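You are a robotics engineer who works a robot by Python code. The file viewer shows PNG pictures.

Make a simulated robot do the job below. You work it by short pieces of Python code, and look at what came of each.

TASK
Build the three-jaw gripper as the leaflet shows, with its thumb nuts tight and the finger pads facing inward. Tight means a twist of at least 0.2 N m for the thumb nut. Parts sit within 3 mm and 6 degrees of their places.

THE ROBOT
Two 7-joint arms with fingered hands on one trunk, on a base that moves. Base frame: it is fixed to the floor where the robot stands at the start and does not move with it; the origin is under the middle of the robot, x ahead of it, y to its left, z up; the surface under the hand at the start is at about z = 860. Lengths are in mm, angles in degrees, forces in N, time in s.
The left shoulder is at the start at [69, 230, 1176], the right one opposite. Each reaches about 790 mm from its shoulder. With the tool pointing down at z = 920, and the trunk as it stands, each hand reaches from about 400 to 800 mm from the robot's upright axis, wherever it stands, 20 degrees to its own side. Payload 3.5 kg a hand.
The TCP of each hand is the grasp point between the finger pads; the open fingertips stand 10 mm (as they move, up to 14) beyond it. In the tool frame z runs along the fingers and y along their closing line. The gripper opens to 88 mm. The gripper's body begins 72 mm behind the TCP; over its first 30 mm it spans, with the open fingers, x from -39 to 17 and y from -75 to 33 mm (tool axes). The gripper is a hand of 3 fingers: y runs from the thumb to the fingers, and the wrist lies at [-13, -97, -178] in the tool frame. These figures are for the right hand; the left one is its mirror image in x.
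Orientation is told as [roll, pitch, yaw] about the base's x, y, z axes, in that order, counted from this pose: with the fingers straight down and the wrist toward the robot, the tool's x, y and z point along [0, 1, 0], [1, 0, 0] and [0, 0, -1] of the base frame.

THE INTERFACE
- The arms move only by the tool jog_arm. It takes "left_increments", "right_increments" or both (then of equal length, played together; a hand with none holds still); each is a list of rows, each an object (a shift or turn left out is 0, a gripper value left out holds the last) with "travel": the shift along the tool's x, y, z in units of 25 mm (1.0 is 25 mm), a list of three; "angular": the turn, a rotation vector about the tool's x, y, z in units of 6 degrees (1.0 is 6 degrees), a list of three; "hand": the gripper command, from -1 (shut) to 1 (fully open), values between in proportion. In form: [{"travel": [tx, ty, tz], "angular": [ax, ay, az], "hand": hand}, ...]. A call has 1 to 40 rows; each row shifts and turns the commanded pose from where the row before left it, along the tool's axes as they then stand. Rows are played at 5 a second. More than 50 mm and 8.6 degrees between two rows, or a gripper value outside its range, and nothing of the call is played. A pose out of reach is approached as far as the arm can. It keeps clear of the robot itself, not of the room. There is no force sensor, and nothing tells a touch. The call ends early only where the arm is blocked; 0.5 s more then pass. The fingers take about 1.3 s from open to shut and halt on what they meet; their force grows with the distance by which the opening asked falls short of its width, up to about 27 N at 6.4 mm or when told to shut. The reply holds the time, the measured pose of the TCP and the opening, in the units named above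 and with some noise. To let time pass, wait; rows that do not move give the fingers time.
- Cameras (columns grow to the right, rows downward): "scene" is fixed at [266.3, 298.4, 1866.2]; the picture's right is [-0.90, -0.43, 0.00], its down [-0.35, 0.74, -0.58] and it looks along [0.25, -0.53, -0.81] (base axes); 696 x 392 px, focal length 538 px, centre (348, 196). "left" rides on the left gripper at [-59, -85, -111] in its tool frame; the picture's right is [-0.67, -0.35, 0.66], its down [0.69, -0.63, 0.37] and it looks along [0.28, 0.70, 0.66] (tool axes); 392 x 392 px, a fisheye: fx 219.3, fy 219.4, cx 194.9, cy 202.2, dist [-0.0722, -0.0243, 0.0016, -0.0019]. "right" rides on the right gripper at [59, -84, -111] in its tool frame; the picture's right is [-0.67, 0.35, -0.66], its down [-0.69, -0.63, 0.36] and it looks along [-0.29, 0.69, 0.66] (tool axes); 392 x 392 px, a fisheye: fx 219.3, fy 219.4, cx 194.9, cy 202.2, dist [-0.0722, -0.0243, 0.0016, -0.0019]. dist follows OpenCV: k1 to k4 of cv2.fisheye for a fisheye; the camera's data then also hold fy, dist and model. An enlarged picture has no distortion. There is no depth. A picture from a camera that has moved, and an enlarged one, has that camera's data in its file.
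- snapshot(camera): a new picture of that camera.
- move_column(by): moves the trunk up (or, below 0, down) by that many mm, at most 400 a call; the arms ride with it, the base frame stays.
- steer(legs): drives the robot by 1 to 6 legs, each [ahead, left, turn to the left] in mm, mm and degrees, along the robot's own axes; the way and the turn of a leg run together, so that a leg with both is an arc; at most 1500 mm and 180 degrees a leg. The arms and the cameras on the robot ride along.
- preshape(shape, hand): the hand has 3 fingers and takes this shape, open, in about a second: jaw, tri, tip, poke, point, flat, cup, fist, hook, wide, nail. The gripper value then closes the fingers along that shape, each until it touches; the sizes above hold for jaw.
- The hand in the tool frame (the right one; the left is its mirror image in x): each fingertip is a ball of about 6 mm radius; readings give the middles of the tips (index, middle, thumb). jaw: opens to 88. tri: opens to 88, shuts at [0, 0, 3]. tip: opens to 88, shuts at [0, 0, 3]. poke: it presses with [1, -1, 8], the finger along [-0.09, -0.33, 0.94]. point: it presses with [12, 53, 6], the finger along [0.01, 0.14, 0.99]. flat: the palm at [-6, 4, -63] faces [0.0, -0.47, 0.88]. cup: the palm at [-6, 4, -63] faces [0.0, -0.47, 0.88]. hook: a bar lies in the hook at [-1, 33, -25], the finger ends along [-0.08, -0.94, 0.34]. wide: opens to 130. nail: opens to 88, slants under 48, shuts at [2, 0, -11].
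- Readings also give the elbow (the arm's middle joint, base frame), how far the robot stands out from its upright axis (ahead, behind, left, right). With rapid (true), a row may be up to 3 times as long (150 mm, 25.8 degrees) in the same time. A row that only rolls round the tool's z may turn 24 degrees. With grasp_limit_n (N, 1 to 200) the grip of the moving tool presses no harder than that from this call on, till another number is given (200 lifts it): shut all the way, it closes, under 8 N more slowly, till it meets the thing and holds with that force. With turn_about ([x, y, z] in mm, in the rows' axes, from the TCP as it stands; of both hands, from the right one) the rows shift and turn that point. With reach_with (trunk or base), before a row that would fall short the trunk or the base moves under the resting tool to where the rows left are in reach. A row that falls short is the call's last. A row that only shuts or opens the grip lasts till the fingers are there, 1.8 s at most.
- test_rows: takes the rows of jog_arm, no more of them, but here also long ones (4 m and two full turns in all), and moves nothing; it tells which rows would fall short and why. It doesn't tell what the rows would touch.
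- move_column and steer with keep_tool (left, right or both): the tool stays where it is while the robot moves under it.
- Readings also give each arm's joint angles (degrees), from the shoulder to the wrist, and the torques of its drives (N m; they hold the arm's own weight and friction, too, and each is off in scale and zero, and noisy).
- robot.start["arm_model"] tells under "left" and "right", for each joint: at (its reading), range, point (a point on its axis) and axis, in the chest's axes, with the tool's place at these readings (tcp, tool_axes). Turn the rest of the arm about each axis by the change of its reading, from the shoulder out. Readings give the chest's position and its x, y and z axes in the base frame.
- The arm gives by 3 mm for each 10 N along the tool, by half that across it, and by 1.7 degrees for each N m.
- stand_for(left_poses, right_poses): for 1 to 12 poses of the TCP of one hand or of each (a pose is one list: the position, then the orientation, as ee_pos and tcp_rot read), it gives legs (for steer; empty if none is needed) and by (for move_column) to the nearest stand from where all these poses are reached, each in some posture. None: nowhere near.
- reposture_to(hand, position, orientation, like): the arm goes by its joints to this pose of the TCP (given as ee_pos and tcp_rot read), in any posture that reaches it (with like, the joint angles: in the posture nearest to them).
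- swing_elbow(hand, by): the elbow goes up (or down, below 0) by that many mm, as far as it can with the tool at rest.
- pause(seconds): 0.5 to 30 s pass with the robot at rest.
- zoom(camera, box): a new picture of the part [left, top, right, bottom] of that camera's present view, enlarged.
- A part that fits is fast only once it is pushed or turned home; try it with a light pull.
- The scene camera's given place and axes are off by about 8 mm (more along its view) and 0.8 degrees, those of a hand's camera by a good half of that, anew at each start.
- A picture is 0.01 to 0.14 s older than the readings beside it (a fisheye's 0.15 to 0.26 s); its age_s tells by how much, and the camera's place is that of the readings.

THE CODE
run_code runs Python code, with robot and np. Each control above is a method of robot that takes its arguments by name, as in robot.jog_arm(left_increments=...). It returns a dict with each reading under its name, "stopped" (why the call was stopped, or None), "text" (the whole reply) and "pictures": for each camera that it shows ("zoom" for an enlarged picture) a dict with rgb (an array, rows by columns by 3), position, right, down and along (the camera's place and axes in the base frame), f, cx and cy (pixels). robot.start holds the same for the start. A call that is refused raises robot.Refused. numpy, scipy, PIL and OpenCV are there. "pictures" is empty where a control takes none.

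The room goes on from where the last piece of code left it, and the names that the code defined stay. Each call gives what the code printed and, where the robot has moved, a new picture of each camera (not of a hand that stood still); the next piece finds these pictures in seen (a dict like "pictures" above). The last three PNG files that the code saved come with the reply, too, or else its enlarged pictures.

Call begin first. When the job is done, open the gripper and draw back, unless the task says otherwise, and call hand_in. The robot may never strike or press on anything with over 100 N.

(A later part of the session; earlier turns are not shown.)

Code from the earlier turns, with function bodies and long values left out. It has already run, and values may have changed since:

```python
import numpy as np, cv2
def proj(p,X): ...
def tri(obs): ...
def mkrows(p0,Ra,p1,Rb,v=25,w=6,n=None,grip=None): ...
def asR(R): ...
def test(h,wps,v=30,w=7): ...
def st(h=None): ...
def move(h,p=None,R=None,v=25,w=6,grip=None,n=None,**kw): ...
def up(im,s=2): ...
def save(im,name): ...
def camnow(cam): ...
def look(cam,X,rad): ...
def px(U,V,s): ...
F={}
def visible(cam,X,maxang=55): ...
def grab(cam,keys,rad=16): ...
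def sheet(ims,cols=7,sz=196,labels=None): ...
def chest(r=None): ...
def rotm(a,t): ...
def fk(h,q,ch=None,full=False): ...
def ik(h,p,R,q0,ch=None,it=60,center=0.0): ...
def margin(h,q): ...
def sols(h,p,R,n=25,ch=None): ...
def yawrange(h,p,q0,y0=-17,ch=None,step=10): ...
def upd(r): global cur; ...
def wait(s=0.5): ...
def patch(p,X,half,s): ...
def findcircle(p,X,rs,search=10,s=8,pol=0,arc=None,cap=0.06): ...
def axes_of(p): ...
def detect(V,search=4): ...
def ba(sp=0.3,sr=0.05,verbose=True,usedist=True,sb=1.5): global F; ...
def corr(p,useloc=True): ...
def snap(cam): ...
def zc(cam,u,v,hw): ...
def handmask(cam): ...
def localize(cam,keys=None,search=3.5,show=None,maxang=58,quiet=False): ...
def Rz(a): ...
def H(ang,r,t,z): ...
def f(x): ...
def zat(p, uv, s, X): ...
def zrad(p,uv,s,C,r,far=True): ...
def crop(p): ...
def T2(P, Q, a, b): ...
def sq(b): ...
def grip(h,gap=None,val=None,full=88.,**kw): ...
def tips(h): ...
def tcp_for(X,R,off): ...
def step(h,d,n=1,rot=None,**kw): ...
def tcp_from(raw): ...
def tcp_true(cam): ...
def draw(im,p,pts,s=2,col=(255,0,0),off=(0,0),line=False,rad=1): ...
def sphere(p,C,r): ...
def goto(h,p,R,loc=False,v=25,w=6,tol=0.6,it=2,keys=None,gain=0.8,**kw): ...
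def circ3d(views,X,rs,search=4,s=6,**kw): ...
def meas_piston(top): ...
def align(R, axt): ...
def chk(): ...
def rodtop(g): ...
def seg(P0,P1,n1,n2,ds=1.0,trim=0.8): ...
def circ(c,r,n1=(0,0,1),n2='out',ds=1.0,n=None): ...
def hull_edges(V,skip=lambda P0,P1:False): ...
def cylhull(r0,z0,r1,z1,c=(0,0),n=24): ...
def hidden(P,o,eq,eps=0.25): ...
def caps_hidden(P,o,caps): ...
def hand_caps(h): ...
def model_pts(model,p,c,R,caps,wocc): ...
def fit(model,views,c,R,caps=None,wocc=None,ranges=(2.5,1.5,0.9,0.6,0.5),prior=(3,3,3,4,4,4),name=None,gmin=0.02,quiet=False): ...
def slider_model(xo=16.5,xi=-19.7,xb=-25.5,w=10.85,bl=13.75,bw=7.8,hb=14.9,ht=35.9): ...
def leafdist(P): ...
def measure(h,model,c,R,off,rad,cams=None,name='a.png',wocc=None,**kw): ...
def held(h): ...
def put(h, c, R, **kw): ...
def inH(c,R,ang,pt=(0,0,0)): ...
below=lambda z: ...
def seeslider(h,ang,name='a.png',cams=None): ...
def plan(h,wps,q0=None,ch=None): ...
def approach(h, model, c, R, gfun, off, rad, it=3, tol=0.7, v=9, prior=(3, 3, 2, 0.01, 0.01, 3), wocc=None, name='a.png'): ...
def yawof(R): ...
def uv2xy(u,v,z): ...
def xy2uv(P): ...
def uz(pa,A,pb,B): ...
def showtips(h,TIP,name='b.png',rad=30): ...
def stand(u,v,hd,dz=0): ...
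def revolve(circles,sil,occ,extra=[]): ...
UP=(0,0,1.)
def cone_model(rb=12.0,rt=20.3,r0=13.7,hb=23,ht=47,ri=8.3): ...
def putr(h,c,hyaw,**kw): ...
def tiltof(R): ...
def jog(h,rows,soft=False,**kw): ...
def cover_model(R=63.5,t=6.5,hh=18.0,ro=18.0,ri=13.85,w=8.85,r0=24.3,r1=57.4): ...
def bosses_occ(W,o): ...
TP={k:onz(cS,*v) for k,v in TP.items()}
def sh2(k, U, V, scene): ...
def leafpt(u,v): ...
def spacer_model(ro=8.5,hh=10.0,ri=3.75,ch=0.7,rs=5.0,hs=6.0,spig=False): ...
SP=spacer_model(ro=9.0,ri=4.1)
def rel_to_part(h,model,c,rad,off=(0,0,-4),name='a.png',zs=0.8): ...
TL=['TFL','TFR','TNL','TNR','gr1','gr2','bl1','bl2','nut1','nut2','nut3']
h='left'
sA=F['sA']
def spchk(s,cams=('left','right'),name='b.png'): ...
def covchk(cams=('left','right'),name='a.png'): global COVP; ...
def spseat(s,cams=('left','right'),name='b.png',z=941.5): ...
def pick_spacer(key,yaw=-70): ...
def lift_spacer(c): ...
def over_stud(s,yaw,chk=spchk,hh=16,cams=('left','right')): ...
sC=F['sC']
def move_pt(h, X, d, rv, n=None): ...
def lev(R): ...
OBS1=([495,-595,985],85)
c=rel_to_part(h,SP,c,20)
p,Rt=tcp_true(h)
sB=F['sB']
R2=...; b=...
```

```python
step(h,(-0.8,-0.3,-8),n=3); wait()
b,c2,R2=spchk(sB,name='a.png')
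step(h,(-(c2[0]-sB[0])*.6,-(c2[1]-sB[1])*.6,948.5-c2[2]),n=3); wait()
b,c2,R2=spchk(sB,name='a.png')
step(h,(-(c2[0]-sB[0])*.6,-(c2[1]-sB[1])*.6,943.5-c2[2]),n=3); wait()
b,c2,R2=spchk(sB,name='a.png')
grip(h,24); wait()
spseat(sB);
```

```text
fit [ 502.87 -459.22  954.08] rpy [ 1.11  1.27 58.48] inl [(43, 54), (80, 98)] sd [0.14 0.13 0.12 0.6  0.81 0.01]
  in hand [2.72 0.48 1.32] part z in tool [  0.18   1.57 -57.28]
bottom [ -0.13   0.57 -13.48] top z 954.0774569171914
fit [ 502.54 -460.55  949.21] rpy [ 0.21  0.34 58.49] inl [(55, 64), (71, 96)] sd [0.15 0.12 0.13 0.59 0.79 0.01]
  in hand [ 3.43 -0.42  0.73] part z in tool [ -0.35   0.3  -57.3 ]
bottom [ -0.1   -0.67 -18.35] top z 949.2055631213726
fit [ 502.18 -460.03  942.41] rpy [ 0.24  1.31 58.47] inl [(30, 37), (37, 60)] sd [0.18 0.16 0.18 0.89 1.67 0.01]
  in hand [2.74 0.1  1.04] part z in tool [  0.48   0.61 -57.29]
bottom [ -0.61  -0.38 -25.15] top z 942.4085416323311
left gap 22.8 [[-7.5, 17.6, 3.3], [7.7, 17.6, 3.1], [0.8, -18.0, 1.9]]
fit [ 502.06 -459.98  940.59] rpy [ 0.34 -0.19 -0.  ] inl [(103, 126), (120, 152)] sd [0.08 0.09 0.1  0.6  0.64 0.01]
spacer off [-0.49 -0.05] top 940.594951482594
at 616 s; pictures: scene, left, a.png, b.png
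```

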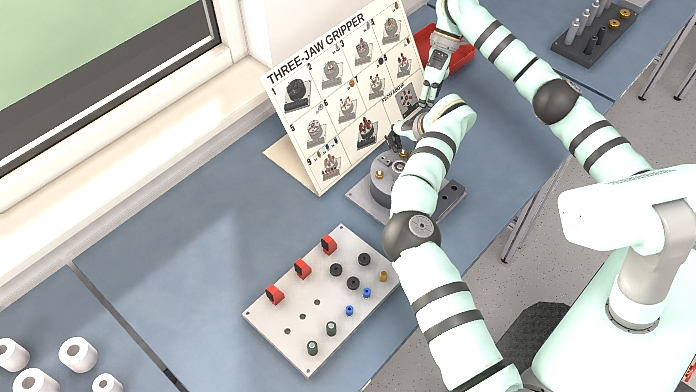

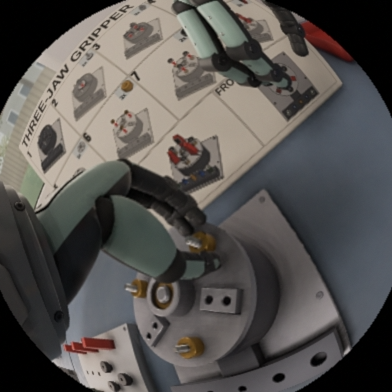

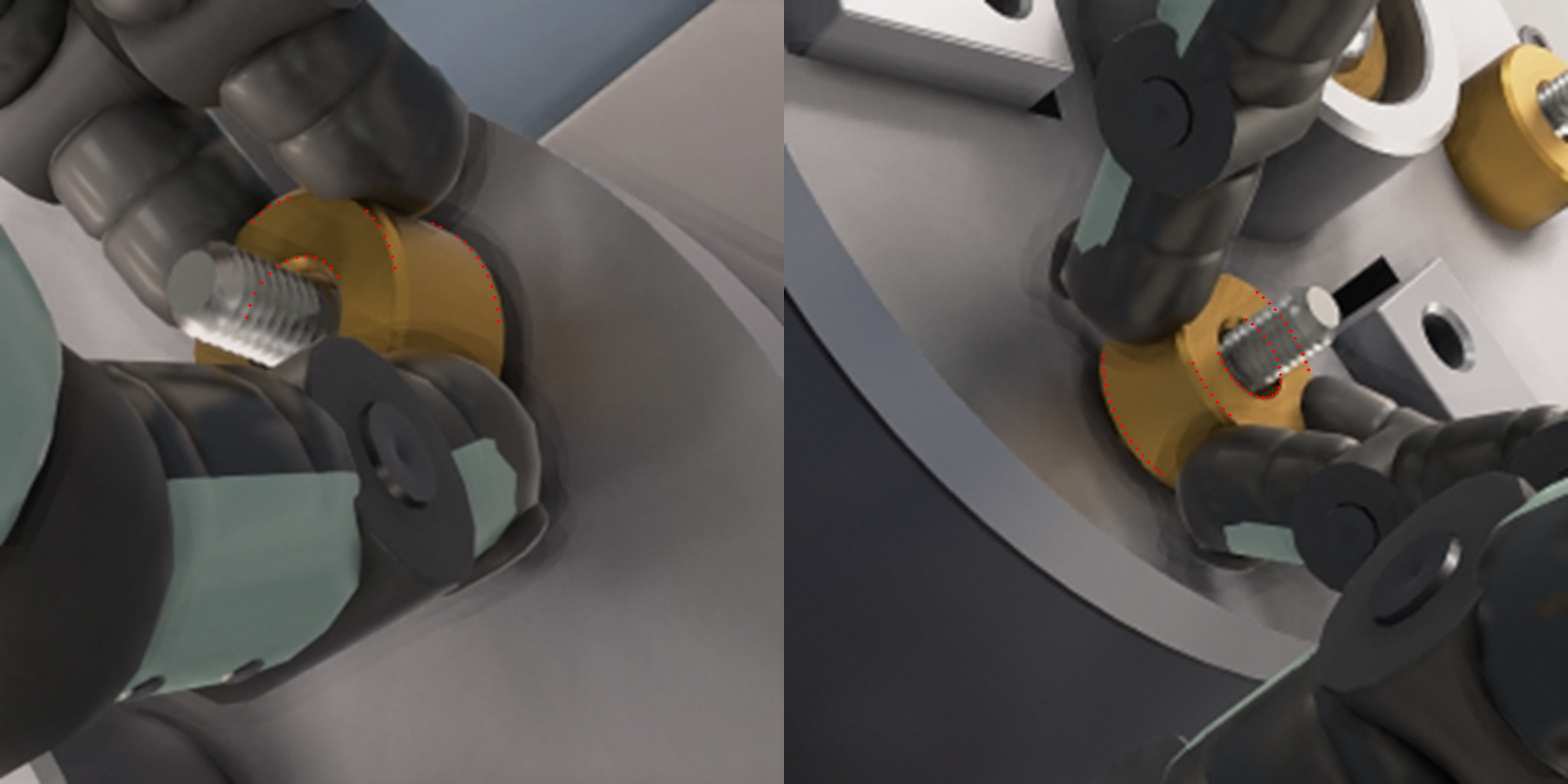

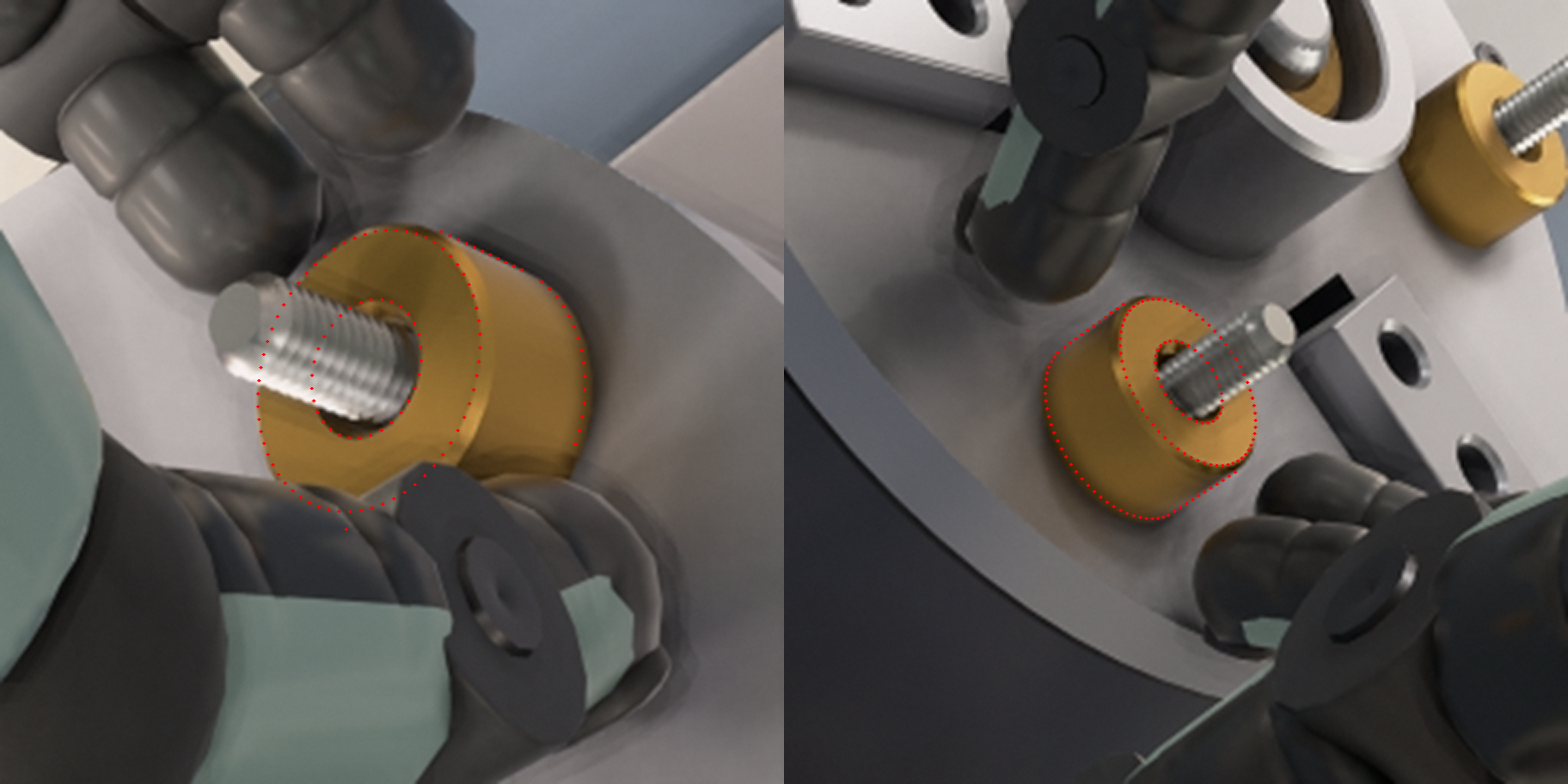

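```python
step(h,(0,0,50),n=4); wait()
goto('left',(500,-380,995),-35,it=1); wait()
r=robot.snapshot(camera='left'); save(up(r['pictures']['left']['rgb'],2),'a.png')
r=robot.snapshot(camera='right'); save(up(r['pictures']['right']['rgb'],2),'b.png')
```

```text
left at [ 500.13 -379.96  996.21] [ -0.    -0.01 -34.86] err [0.13 0.04 1.21] q [112.0, 31.3, -74.5, 86.3, 95.0, -88.9, 91.7]
at 619 s; pictures: scene, left, a.png, b.png
```

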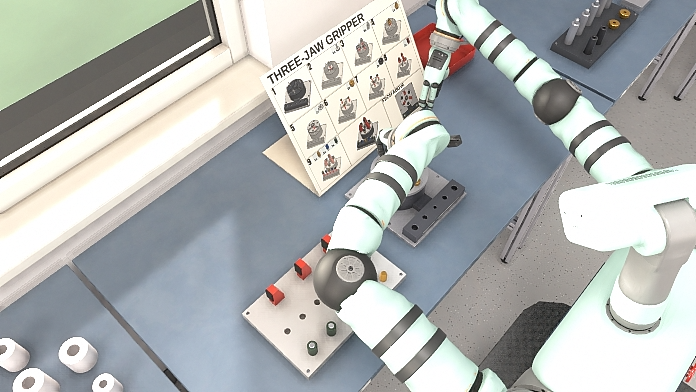

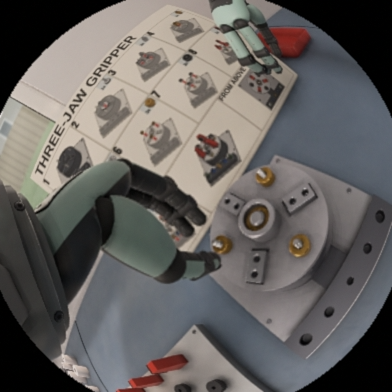

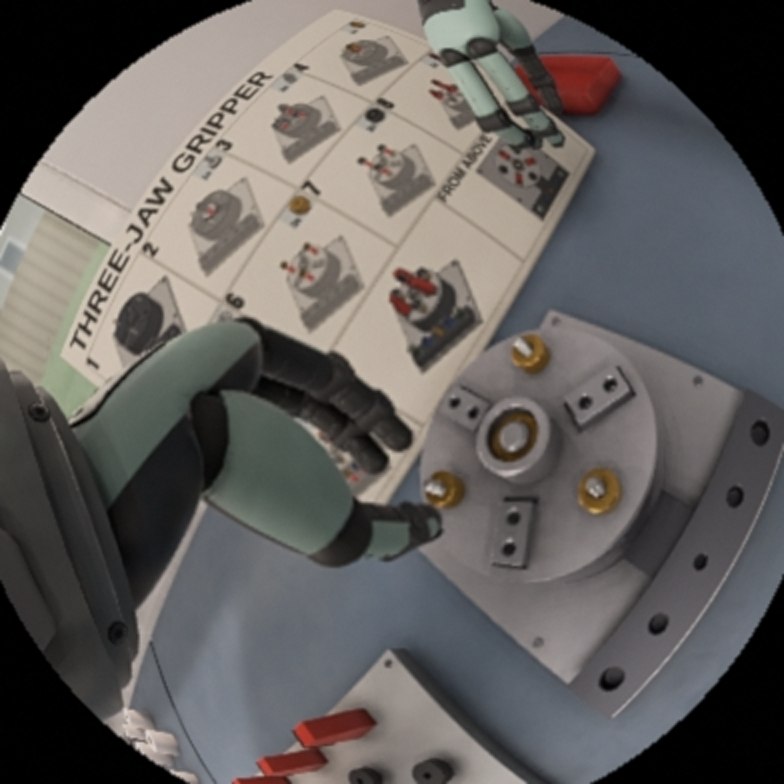

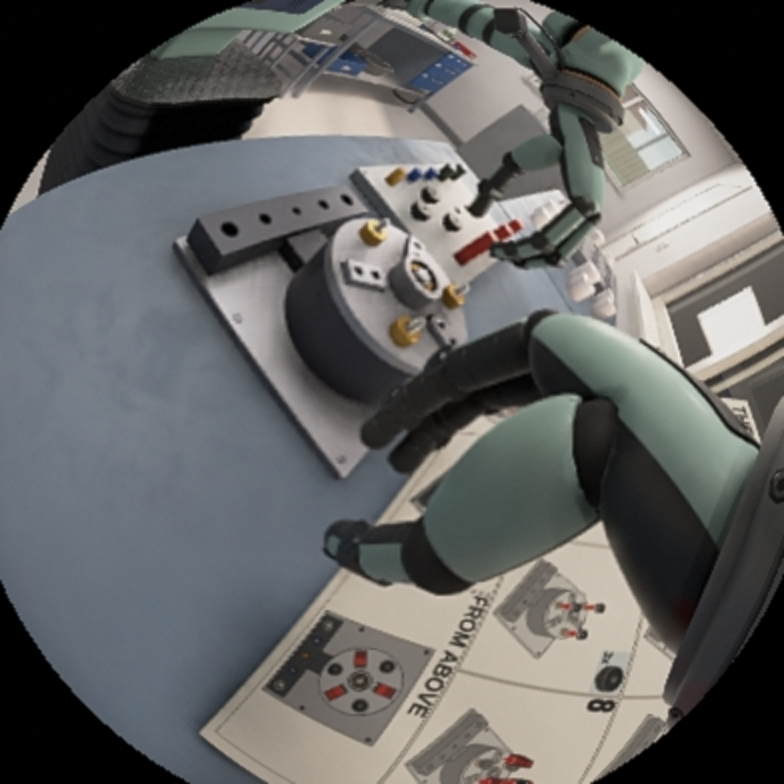

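```python
ims=[]
for cam,box in [('right',[240,270,330,360]),('left',[170,45,230,115]),('left',[185,120,250,190]),('right',[125,300,220,380]),('right',[195,85,245,125])]:
    cx=(box[0]+box[2])/2; cy=(box[1]+box[3])/2; hw=max(box[2]-box[0],box[3]-box[1])/2
    ims.append(zc(cam,cx,cy,hw)['rgb'])
save(np.hstack([up(np.rot90(ims[0],1),2),up(np.rot90(ims[1],-1),2)]),'a.png')
save(np.hstack([up(np.rot90(ims[2],-1),2),up(np.rot90(ims[3],1),2)]),'b.png')
save(up(np.rot90(ims[4],1),2),'c.png')
```

```text
at 619 s; pictures: a.png, b.png, c.png
```

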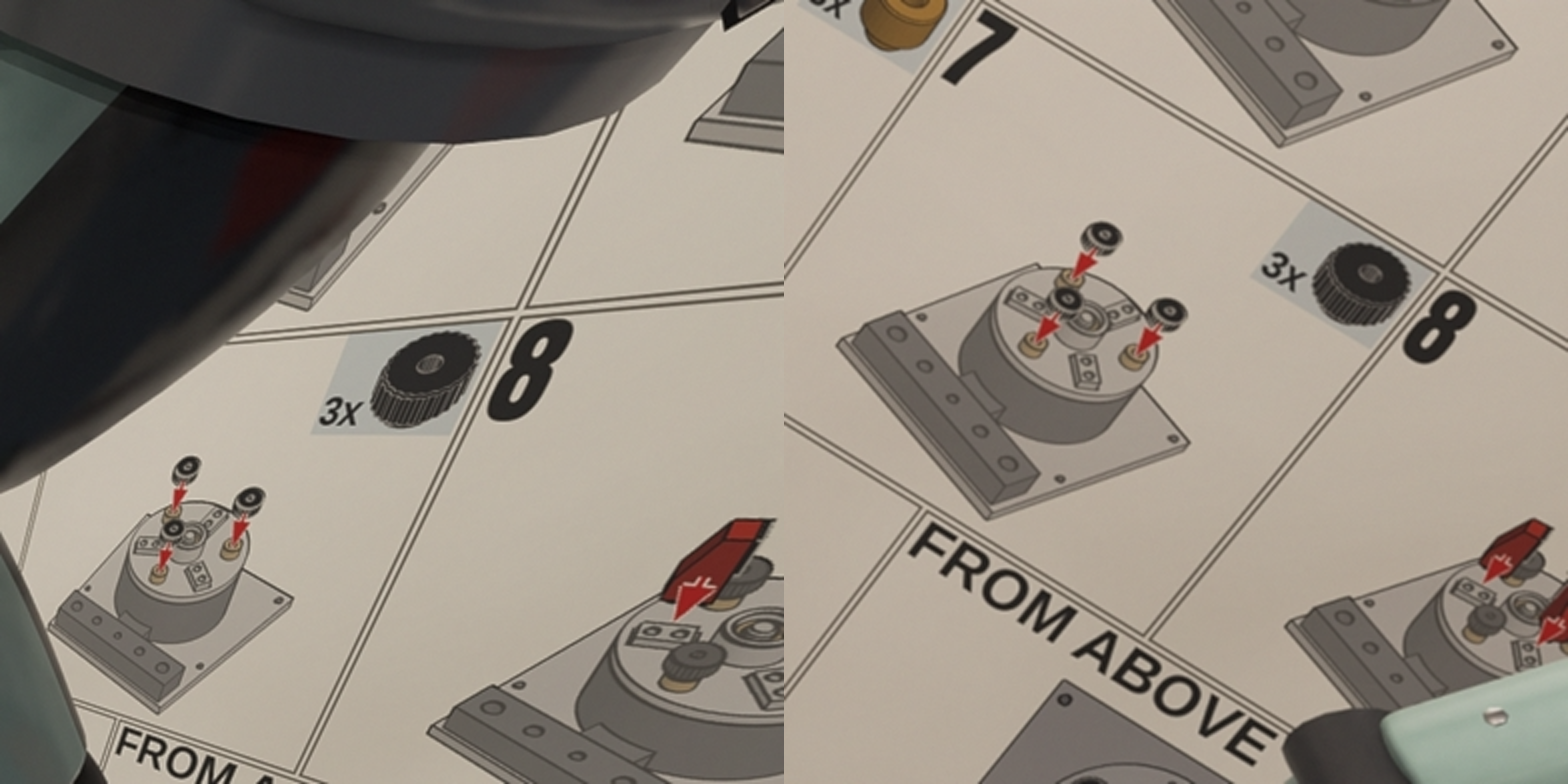

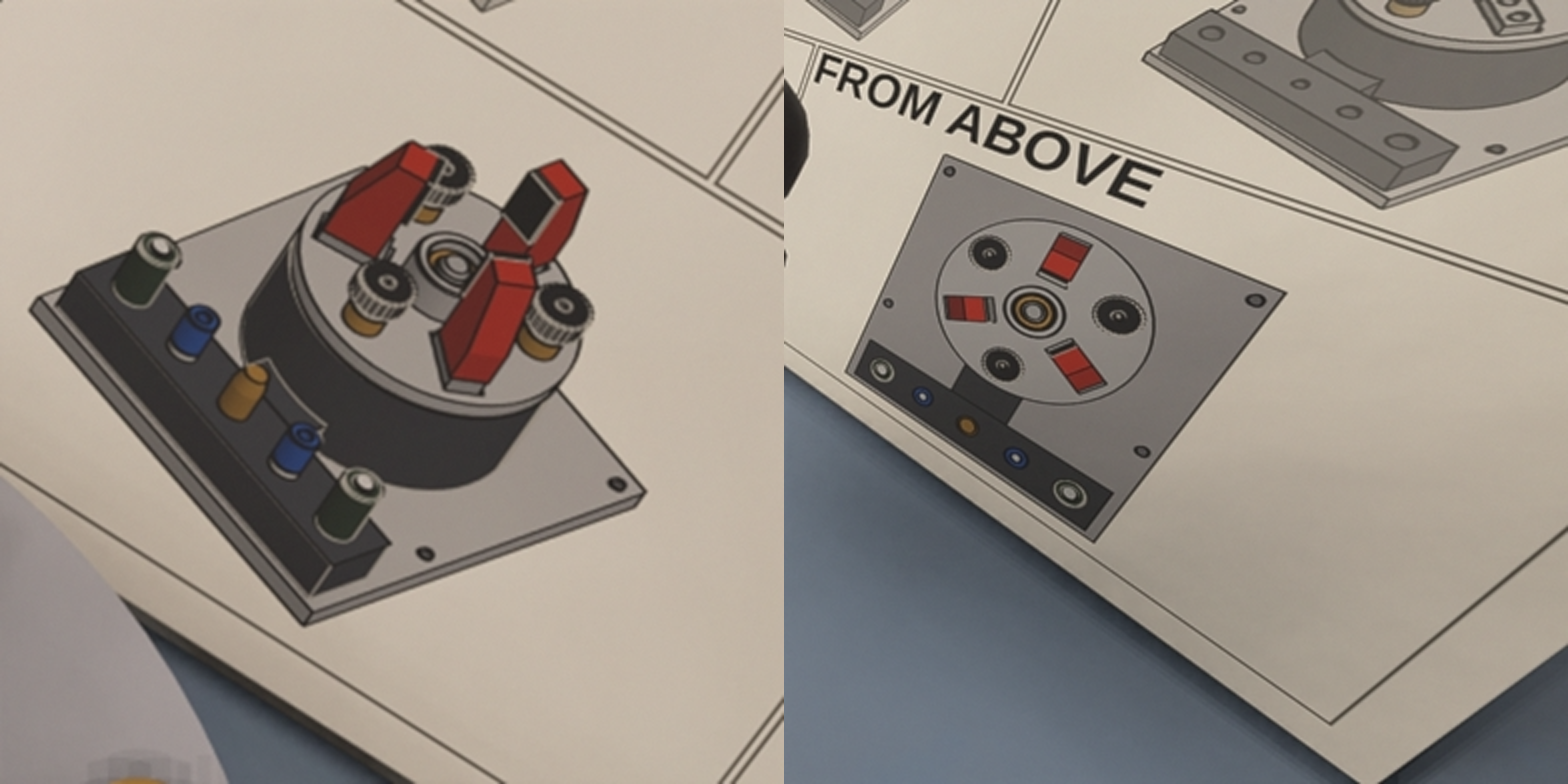

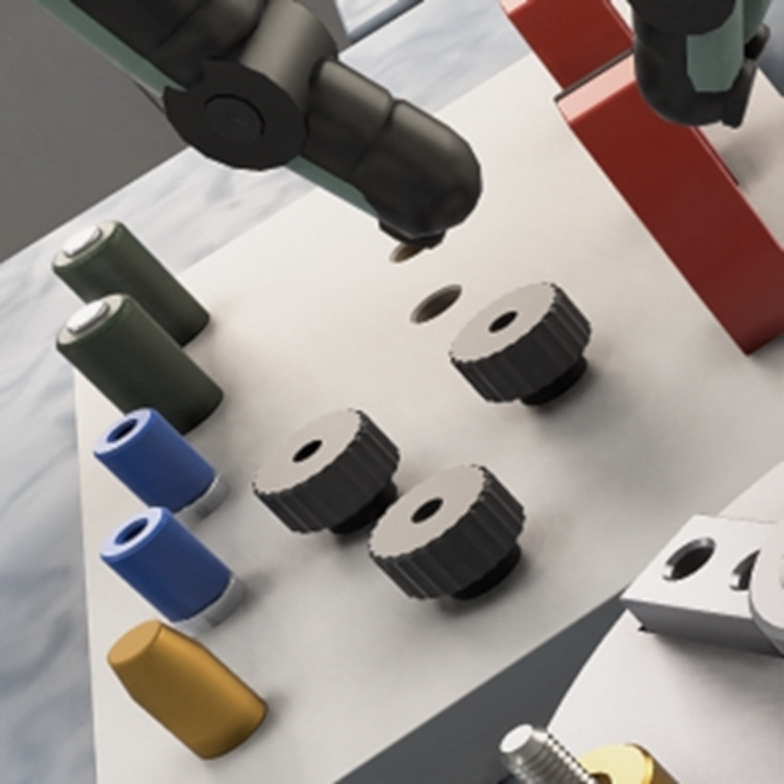

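```python
import time
grip(h,40)
n3=TP['nut3']
goto(h,(n3[0],n3[1],990),-60,it=1)
goto(h,(n3[0],n3[1],915),-60,it=1); wait()
localize(h,keys=[k for k in TL if not k.startswith('nut')]+['FL','NL','m1','m2','m3'])
localize('right')
vs=[look('left',TP[k]-[0,0,6],20) for k in ('nut3','nut2','nut1')]
vr=[look('right',TP[k]-[0,0,6],20) for k in ('nut3','nut2','nut1')]
save(sheet([v['rgb'] for v in vs+vr],cols=3,sz=520),'a.png')
```

```text
left gap 39.4 [[-7.0, 25.9, 2.8], [7.4, 25.5, 2.5], [0.1, -26.9, 3.2]]
left at [ 476.05 -206.35  988.06] [  0.27  -0.05 -60.  ] err [-0.24 -0.11 -1.94] q [95.3, 66.3, -62.6, 119.5, 101.5, -75.9, 57.8]
left at [ 477.46 -205.29  915.28] [ -0.33   0.13 -60.4 ] err [1.17 0.95 0.28] q [85.8, 64.0, -65.1, 120.6, 88.8, -69.9, 57.2]
loc left ['TNR', 'bl1', 'bl2', 'NL', 'm1', 'm2', 'm3'] rot [-0.08 -0.01 -0.01] shift [-2.42  0.37  1.5 ] res 0.11
loc right ['FR', 'NR', 'm1', 'm2', 'm3', 'm4', 'm5', 'sA', 'sB', 'sC'] rot [-0.01  0.03  0.06] shift [0.61 0.2  1.35] res 0.19
at 625 s; pictures: scene, left, a.png
```

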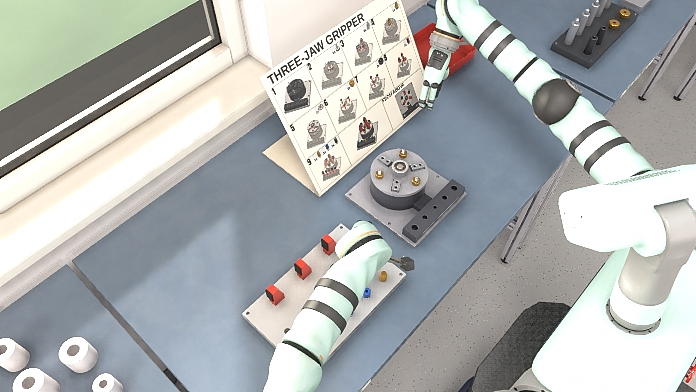

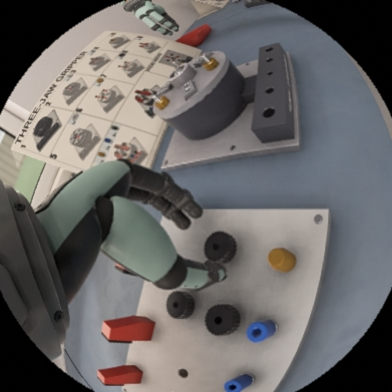

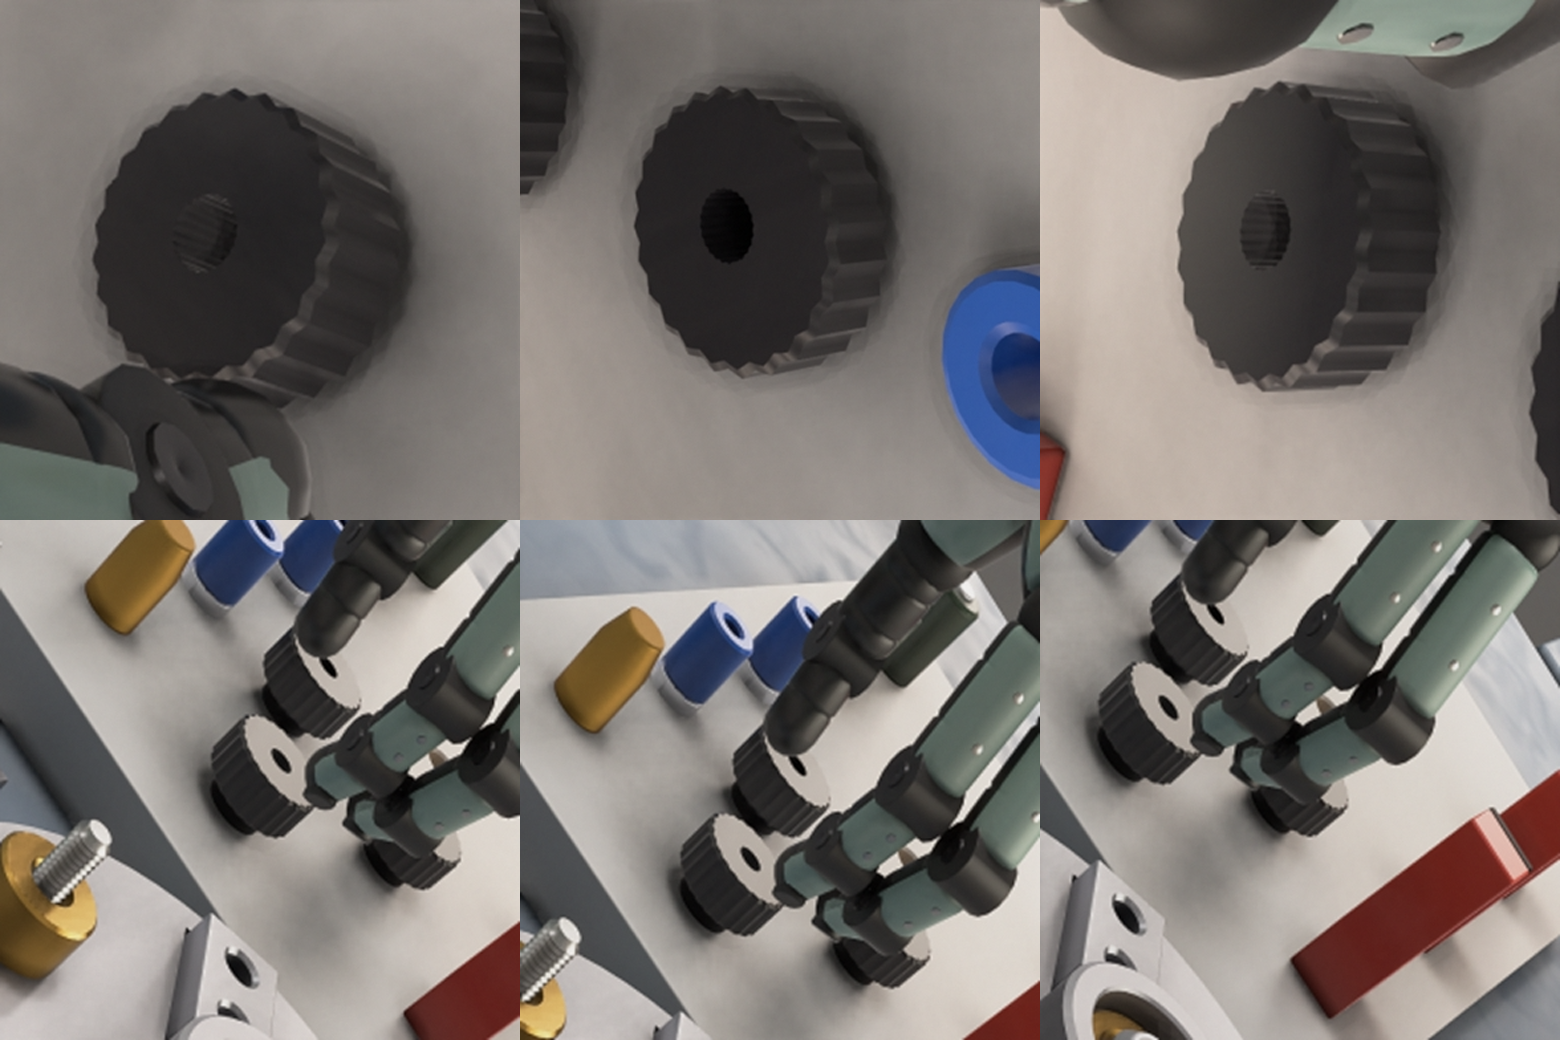

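```python
def rectify(p,c,rad=16,s=20,R=np.eye(3)):
    g=np.arange(-rad,rad,1/s); X,Y=np.meshgrid(g,-g); W=np.c_[X.ravel(),Y.ravel(),np.zeros(X.size)]@R.T+c
    uv=proj(p,W).reshape(*X.shape,2).astype(np.float32)
    return cv2.remap(p['rgb'],uv[...,0],uv[...,1],cv2.INTER_CUBIC)
def gam(im,g=0.55): return (255*(im/255.)**g).astype(np.uint8)
ims=[]
for v,k in zip(vs,('nut3','nut2','nut1')):
    im=gam(rectify(v,np.r_[TP[k][:2],894.2]))
    for r_ in (3,12,13): cv2.circle(im,(320,320),r_*20,(255,0,0),1)
    ims.append(im)
save(sheet(ims,cols=3,sz=520),'a.png')
```

```text
at 625 s; pictures: a.png
```

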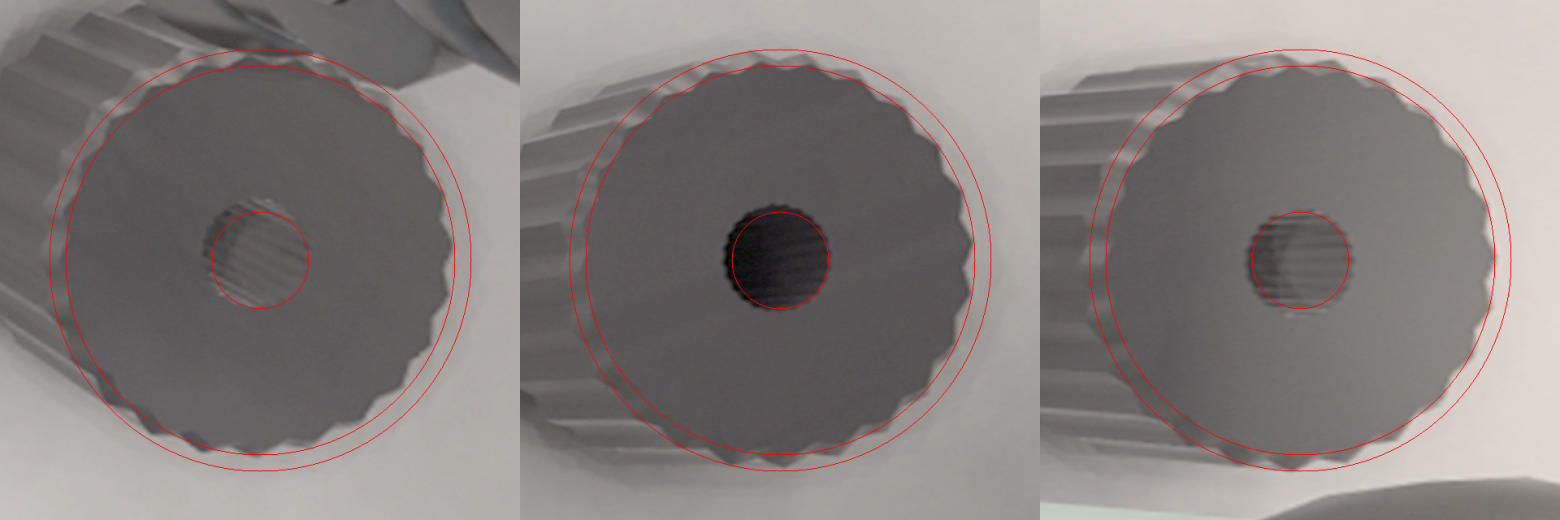

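```python
def zig(r1,r0,z,n1,n2,N=24):
    out=[]
    for i in range(2*N):
        a0=i*np.pi/N; a1=(i+1)*np.pi/N; ra,rb=(r1,r0) if i%2==0 else (r0,r1)
        P0=np.array([ra*np.cos(a0),ra*np.sin(a0),z]); P1=np.array([rb*np.cos(a1),rb*np.sin(a1),z]); m=np.array([np.cos((a0+a1)/2),np.sin((a0+a1)/2),0])
        f=lambda s: m*s[0]+np.array([0,0,s[1]])
        out.append(seg(P0,P1,f(n1),f(n2),ds=0.5,trim=0.5))
    return np.vstack(out)
def nut_model(ro=13,dr=0.7,ch=0.8,hh=10,ri=3.25,rc=7.5,H_=16,hole=True,collar=True):
    ex=[zig(ro-ch,ro-ch-dr,0,(0,1),(0,1)),zig(ro,ro-dr,-hh+ch,(1,0),(1,0))]
    cs=[(ri,0,UP,UP)] if hole else []; sil=[(ro-0.12,-ch,ro-0.12,-hh+ch)]; occ=[(ro-dr-0.1,-hh+ch,ro-dr-0.1,-ch)]
    if collar: cs.append((rc,-H_+0.3,'out','out')); sil.append((rc,-hh,rc,-H_+0.5))
    return revolve(cs,sil,occ,extra=ex)
def fitnut(model,vs,c,R=np.eye(3),phases=(0,2.5,5,7.5,10,12.5),prior=(2,2,1,.01,.01,3),name=None,caps=None,quiet=False,rg=(1.5,.8,.5,.4),wocc=None):
    best=None
    for ph in phases:
        c1,R1=fit(model,vs,c,R@Rz(ph),caps=caps,prior=prior,ranges=rg,quiet=True,gmin=0.015,wocc=wocc); n=sum(i[0] for i in fit.info)
        if best is None or n>best[0]: best=(n,c1,R1)
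    return fit(model,vs,best[1],best[2],caps=caps,prior=prior,ranges=(.5,.35),quiet=quiet,name=name,gmin=0.015,wocc=wocc)
NUT=nut_model()
caps=hand_caps('left')
NP={}
for v,k in zip(vs,('nut3','nut2','nut1')):
    NP[k]=fitnut(NUT,[v],np.r_[TP[k][:2],894.2],caps=caps,prior=(2,2,.05,.01,.01,3),name='a.png' if k=='nut2' else None)
for kw in [dict(ro=12.7),dict(ro=13),dict(ro=13.3),dict(hh=9),dict(hh=11),dict(hh=9.5),dict(hh=10.5),dict(ch=.5,ro=12.7),dict(ch=1,ro=13.2),dict(dr=.9),dict(dr=.5)]:
    M=nut_model(**kw); tot=[]
    for v,k in zip(vs,('nut3','nut2','nut1')):
        fit(M,[v],*NP[k],caps=caps,prior=(2,2,.05,.01,.01,3),ranges=(.6,.4),quiet=True,gmin=0.015); tot.append(fit.info[0])
    print(kw,tot)
c,R=fitnut(NUT,[vs[0],vr[0]],NP['nut3'][0],caps=caps,name='b.png')
```

```text
fit [ 476.03 -205.84  894.2 ] rpy [-0.   -0.    2.56] inl [(126, 157)] sd [0.08 0.07 0.05 0.01 0.01 0.63]
fit [ 472.85 -147.77  894.2 ] rpy [ 0.   -0.    4.64] inl [(131, 166)] sd [0.08 0.05 0.05 0.01 0.01 0.64]
Traceback (most recent call last):
  File "code140", line 24, in <module>
    NP[k]=fitnut(NUT,[v],np.r_[TP[k][:2],894.2],caps=caps,prior=(2,2,.05,.01,.01,3),name='a.png' if k=='nut2' else None)
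          ~~~~~~^^^^^^^^^^^^^^^^^^^^^^^^^^^^^^^^^^^^^^^^^^^^^^^^^^^^^^^^^^^^^^^^^^^^^^^^^^^^^^^^^^^^^^^^^^^^^^^^^^^^^^^^
  File "code140", line 17, in fitnut
    c1,R1=fit(model,vs,c,R@Rz(ph),caps=caps,prior=prior,ranges=rg,quiet=True,gmin=0.015,wocc=wocc); n=sum(i[0] for i in fit.info)
          ~~~^^^^^^^^^^^^^^^^^^^^^^^^^^^^^^^^^^^^^^^^^^^^^^^^^^^^^^^^^^^^^^^^^^^^^^^^^^^^^^^^^^^^^
  File "code54", line 85, in fit
    w=np.concatenate([o[5] for o in ob if o is not None]); cs=max(0.12,rg*0.25)
ValueError: need at least one array to concatenate
at 625 s; pictures: a.png
```

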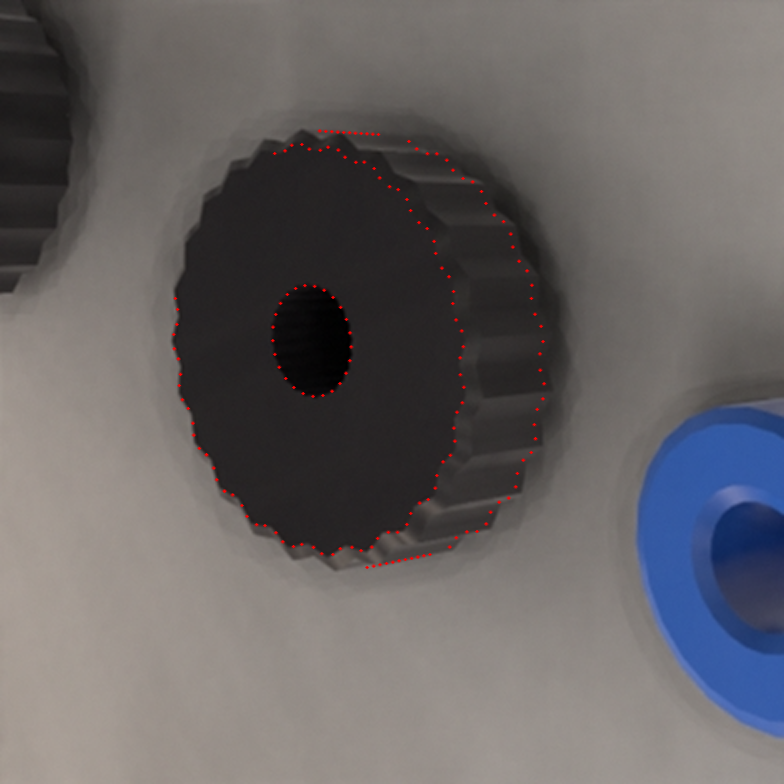

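```python
NP['nut1']=fitnut(NUT,[vs[2]],np.r_[TP['nut1'][:2],894.2],prior=(2,2,.05,.01,.01,3))
for kw in [dict(ro=12.7),dict(ro=13),dict(ro=13.3),dict(hh=9),dict(hh=11),dict(hh=9.5),dict(hh=10.5),dict(ch=.5,ro=12.7),dict(ch=1,ro=13.2),dict(dr=.9),dict(dr=.5)]:
    M=nut_model(**kw); tot=[]
    for v,k in zip(vs,('nut3','nut2','nut1')):
        fit(M,[v],*NP[k],caps=caps if k=='nut3' else None,prior=(2,2,.05,.01,.01,3),ranges=(.6,.4),quiet=True,gmin=0.015); tot.append(fit.info[0])
    print(kw,tot)
c,R=fitnut(NUT,[vs[0],vr[0]],NP['nut3'][0],caps=caps,name='b.png')
```

```text
fit [ 516.52 -159.1   894.2 ] rpy [-0.   -0.    1.84] inl [(146, 202)] sd [0.09 0.05 0.05 0.01 0.01 0.62]
{'ro': 12.7} [(75, 166), (95, 183), (112, 203)]
{'ro': 13} [(124, 157), (145, 183), (146, 202)]
{'ro': 13.3} [(107, 154), (132, 183), (128, 200)]
{'hh': 9} [(122, 165), (145, 179), (145, 202)]
{'hh': 11} [(137, 156), (170, 185), (171, 198)]
{'hh': 9.5} [(124, 161), (145, 181), (147, 202)]
{'hh': 10.5} [(135, 154), (166, 183), (160, 199)]
{'ch': 0.5, 'ro': 12.7} [(129, 163), (139, 185), (132, 205)]
{'ch': 1, 'ro': 13.2} [(122, 153), (140, 181), (143, 200)]
{'dr': 0.9} [(126, 162), (145, 183), (148, 203)]
{'dr': 0.5} [(125, 154), (150, 183), (147, 201)]
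fit [ 476.08 -205.83  894.2 ] rpy [-0.   -0.    2.57] inl [(126, 157), (133, 201)] sd [0.06 0.06 0.06 0.01 0.01 0.56]
at 625 s; pictures: b.png
```

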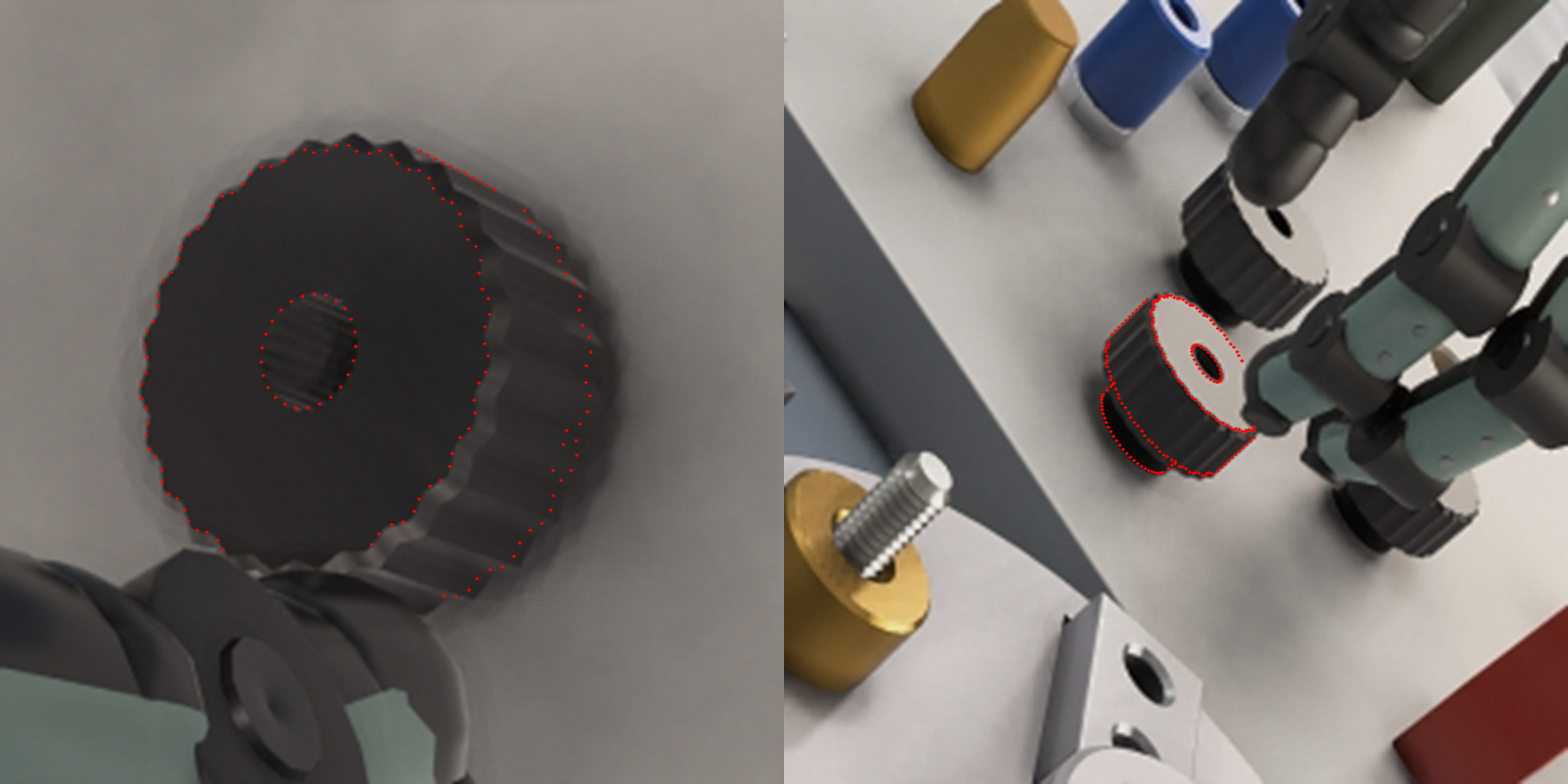

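```python
NUT=nut_model(hh=10.8)
for s in (sA,sB,sC):
    q=np.array([108,31,-75,82,92,-78,72.])
    q=plan(h,[((s[0],s[1],960),y) for y in (-30,0,20,35)],q0=q)
    q=np.array([108,31,-75,82,92,-78,72.])
    q=plan(h,[((s[0],s[1],960),y) for y in (-60,-90,-120,-140)],q0=q); print()
def nutfit_local(c,R,prior=(2,2,.8,.01,.01,3),name='a.png',rad=24):
    return fitnut(NUT,[look(h,c+[0,0,-5],rad)],c,R,caps=hand_caps(h),prior=prior,name=name,rg=(2.5,1.5,.8,.5,.4),phases=(0,5,10))
def pick_nut(c,R,yaw):
    for dz in (9,-1.5):
        for i in range(2):
            p,Rt=tcp_true(h); g=c+[0,0,dz]-asR(yaw)@np.array([0.3,0.8,0]); e=g-p; print('  err',e)
            if i and np.linalg.norm(e)<1.1: break
            step(h,e*(1 if i==0 else 0.6),n=max(1,int(np.linalg.norm(e)/5))); wait()
            c,R=nutfit_local(c,R)
    p,Rt=tcp_true(h); print('in tool',Rt.T@(c-p)); return c,R
c,R=pick_nut(*NP['nut3'],-60)
```

```text
[ 525. -383.  960.] [  0.   0. -30.] [103.  26. -68.  80.  87. -94.  93.] err 0.0 margin 49 elbow [ 432.  -38. 1109.]
[ 525. -383.  960.] [0. 0. 0.] [ 111.   18.  -76.   70.   97. -111.  128.] err 0.0 margin 41 elbow [ 411.  -84. 1135.]
[ 525. -383.  960.] [ 0.  0. 20.] [ 120.   11.  -90.   58.  114. -114.  144.] err 0.0 margin 28 elbow [ 380. -123. 1165.]
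[ 525. -383.  960.] [ 0.  0. 35.] [ 122.    4.  -94.   43.  125. -122.  155.] err 0.0 margin 17 elbow [ 355. -154. 1157.]
[ 525. -383.  960.] [  0.   0. -60.] [ 98.  29. -61.  78.  92. -80.  51.] err 0.0 margin 52 elbow [ 439.  -14. 1087.]
[ 525. -383.  960.] [  0.   0. -90.] [ 93.  24. -49.  66. 108. -86.   8.] err 0.0 margin 47 elbow [ 433.  -30. 1059.]
[ 525. -383.  960.] [   0.    0. -120.] [  97.   11.  -33.   40.  120. -109.  -24.] err 0.0 margin 34 elbow [ 409.  -89. 1067.]
[ 525. -383.  960.] [   0.    0. -140.] [ 110.    1.   11.    6.   86. -124.  -51.] err 27.7 margin 4 elbow [ 377. -135. 1132.]

[ 503. -460.  960.] [  0.   0. -30.] [108.  10. -68.  60.  85. -91.  89.] err 0.0 margin 33 elbow [ 394. -116. 1112.]
[ 503. -460.  960.] [0. 0. 0.] [ 114.   -1.  -71.   43.   91. -108.  118.] err 0.0 margin 22 elbow [ 350. -166. 1121.]
[ 503. -460.  960.] [ 0.  0. 20.] [ 120.  -18.  -53.    8.   75. -112.  122.] err 15.8 margin 5 elbow [ 271. -219. 1121.]
[ 503. -460.  960.] [ 0.  0. 35.] [ 120.  -18.  -48.    8.   72. -121.  139.] err 74.4 margin 5 elbow [ 274. -217. 1127.]
[ 503. -460.  960.] [  0.   0. -60.] [103.  14. -62.  61.  90. -78.  49.] err 0.0 margin 37 elbow [ 410.  -91. 1095.]
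[ 503. -460.  960.] [  0.   0. -90.] [101.  10. -50.  47. 105. -81.   4.] err 0.0 margin 33 elbow [ 400. -106. 1079.]
[ 503. -460.  960.] [   0.    0. -120.] [ 105.   -2.  -22.   22.  104. -104.  -31.] err 24.5 margin 20 elbow [ 365. -152. 1094.]
[ 503. -460.  960.] [   0.    0. -140.] [ 104.   -5.    8.   22.   83. -122.  -40.] err 89.5 margin 18 elbow [ 364. -153. 1093.]

[ 447. -402.  960.] [  0.   0. -30.] [109.  23. -73.  89.  91. -99. 109.] err 0.0 margin 46 elbow [ 422.  -60. 1130.]
[ 447. -402.  960.] [0. 0. 0.] [ 122.   15.  -87.   78.  109. -108.  141.] err 0.0 margin 31 elbow [ 385. -108. 1182.]
[ 447. -402.  960.] [ 0.  0. 20.] [ 130.    8.  -98.   66.  126. -111.  155.] err 0.0 margin 17 elbow [ 348. -144. 1202.]
[ 447. -402.  960.] [ 0.  0. 35.] [ 129.    2.  -98.   55.  137. -123.  168.] err 0.0 margin 4 elbow [ 333. -165. 1185.]
[ 447. -402.  960.] [  0.   0. -60.] [101.  27. -66.  90.  89. -83.  68.] err 0.0 margin 50 elbow [ 436.  -28. 1100.]
[ 447. -402.  960.] [  0.   0. -90.] [ 95.  25. -56.  82. 104. -80.  24.] err 0.0 margin 48 elbow [ 435.  -28. 1068.]
[ 447. -402.  960.] [   0.    0. -120.] [ 93.  16. -45.  64. 122. -98. -11.] err 0.0 margin 39 elbow [ 419.  -65. 1052.]
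[ 447. -402.  960.] [   0.    0. -140.] [  96.    8.  -37.   47.  131. -118.  -26.] err 0.0 margin 31 elbow [ 398. -106. 1060.]

  err [ -1.45   0.7  -11.96]
fit [ 476.74 -205.74  894.91] rpy [ 0.   -0.    2.48] inl [(158, 173)] sd [0.31 0.16 0.4  0.01 0.01 0.56]
  err [ 0.75  1.62 -0.4 ]
fit [ 475.35 -205.14  895.59] rpy [-0.   -0.   17.62] inl [(159, 177)] sd [0.31 0.16 0.39 0.01 0.01 0.56]
  err [  0.   -0.1 -10. ]
fit [ 476.7  -205.61  893.84] rpy [ 0.   -0.   32.53] inl [(174, 195)] sd [0.31 0.15 0.37 0.01 0.01 0.54]
  err [ 0.14  0.14 -0.1 ]
in tool [ 0.48  0.74 -1.4 ]
at 628 s; pictures: scene, left, a.png
```

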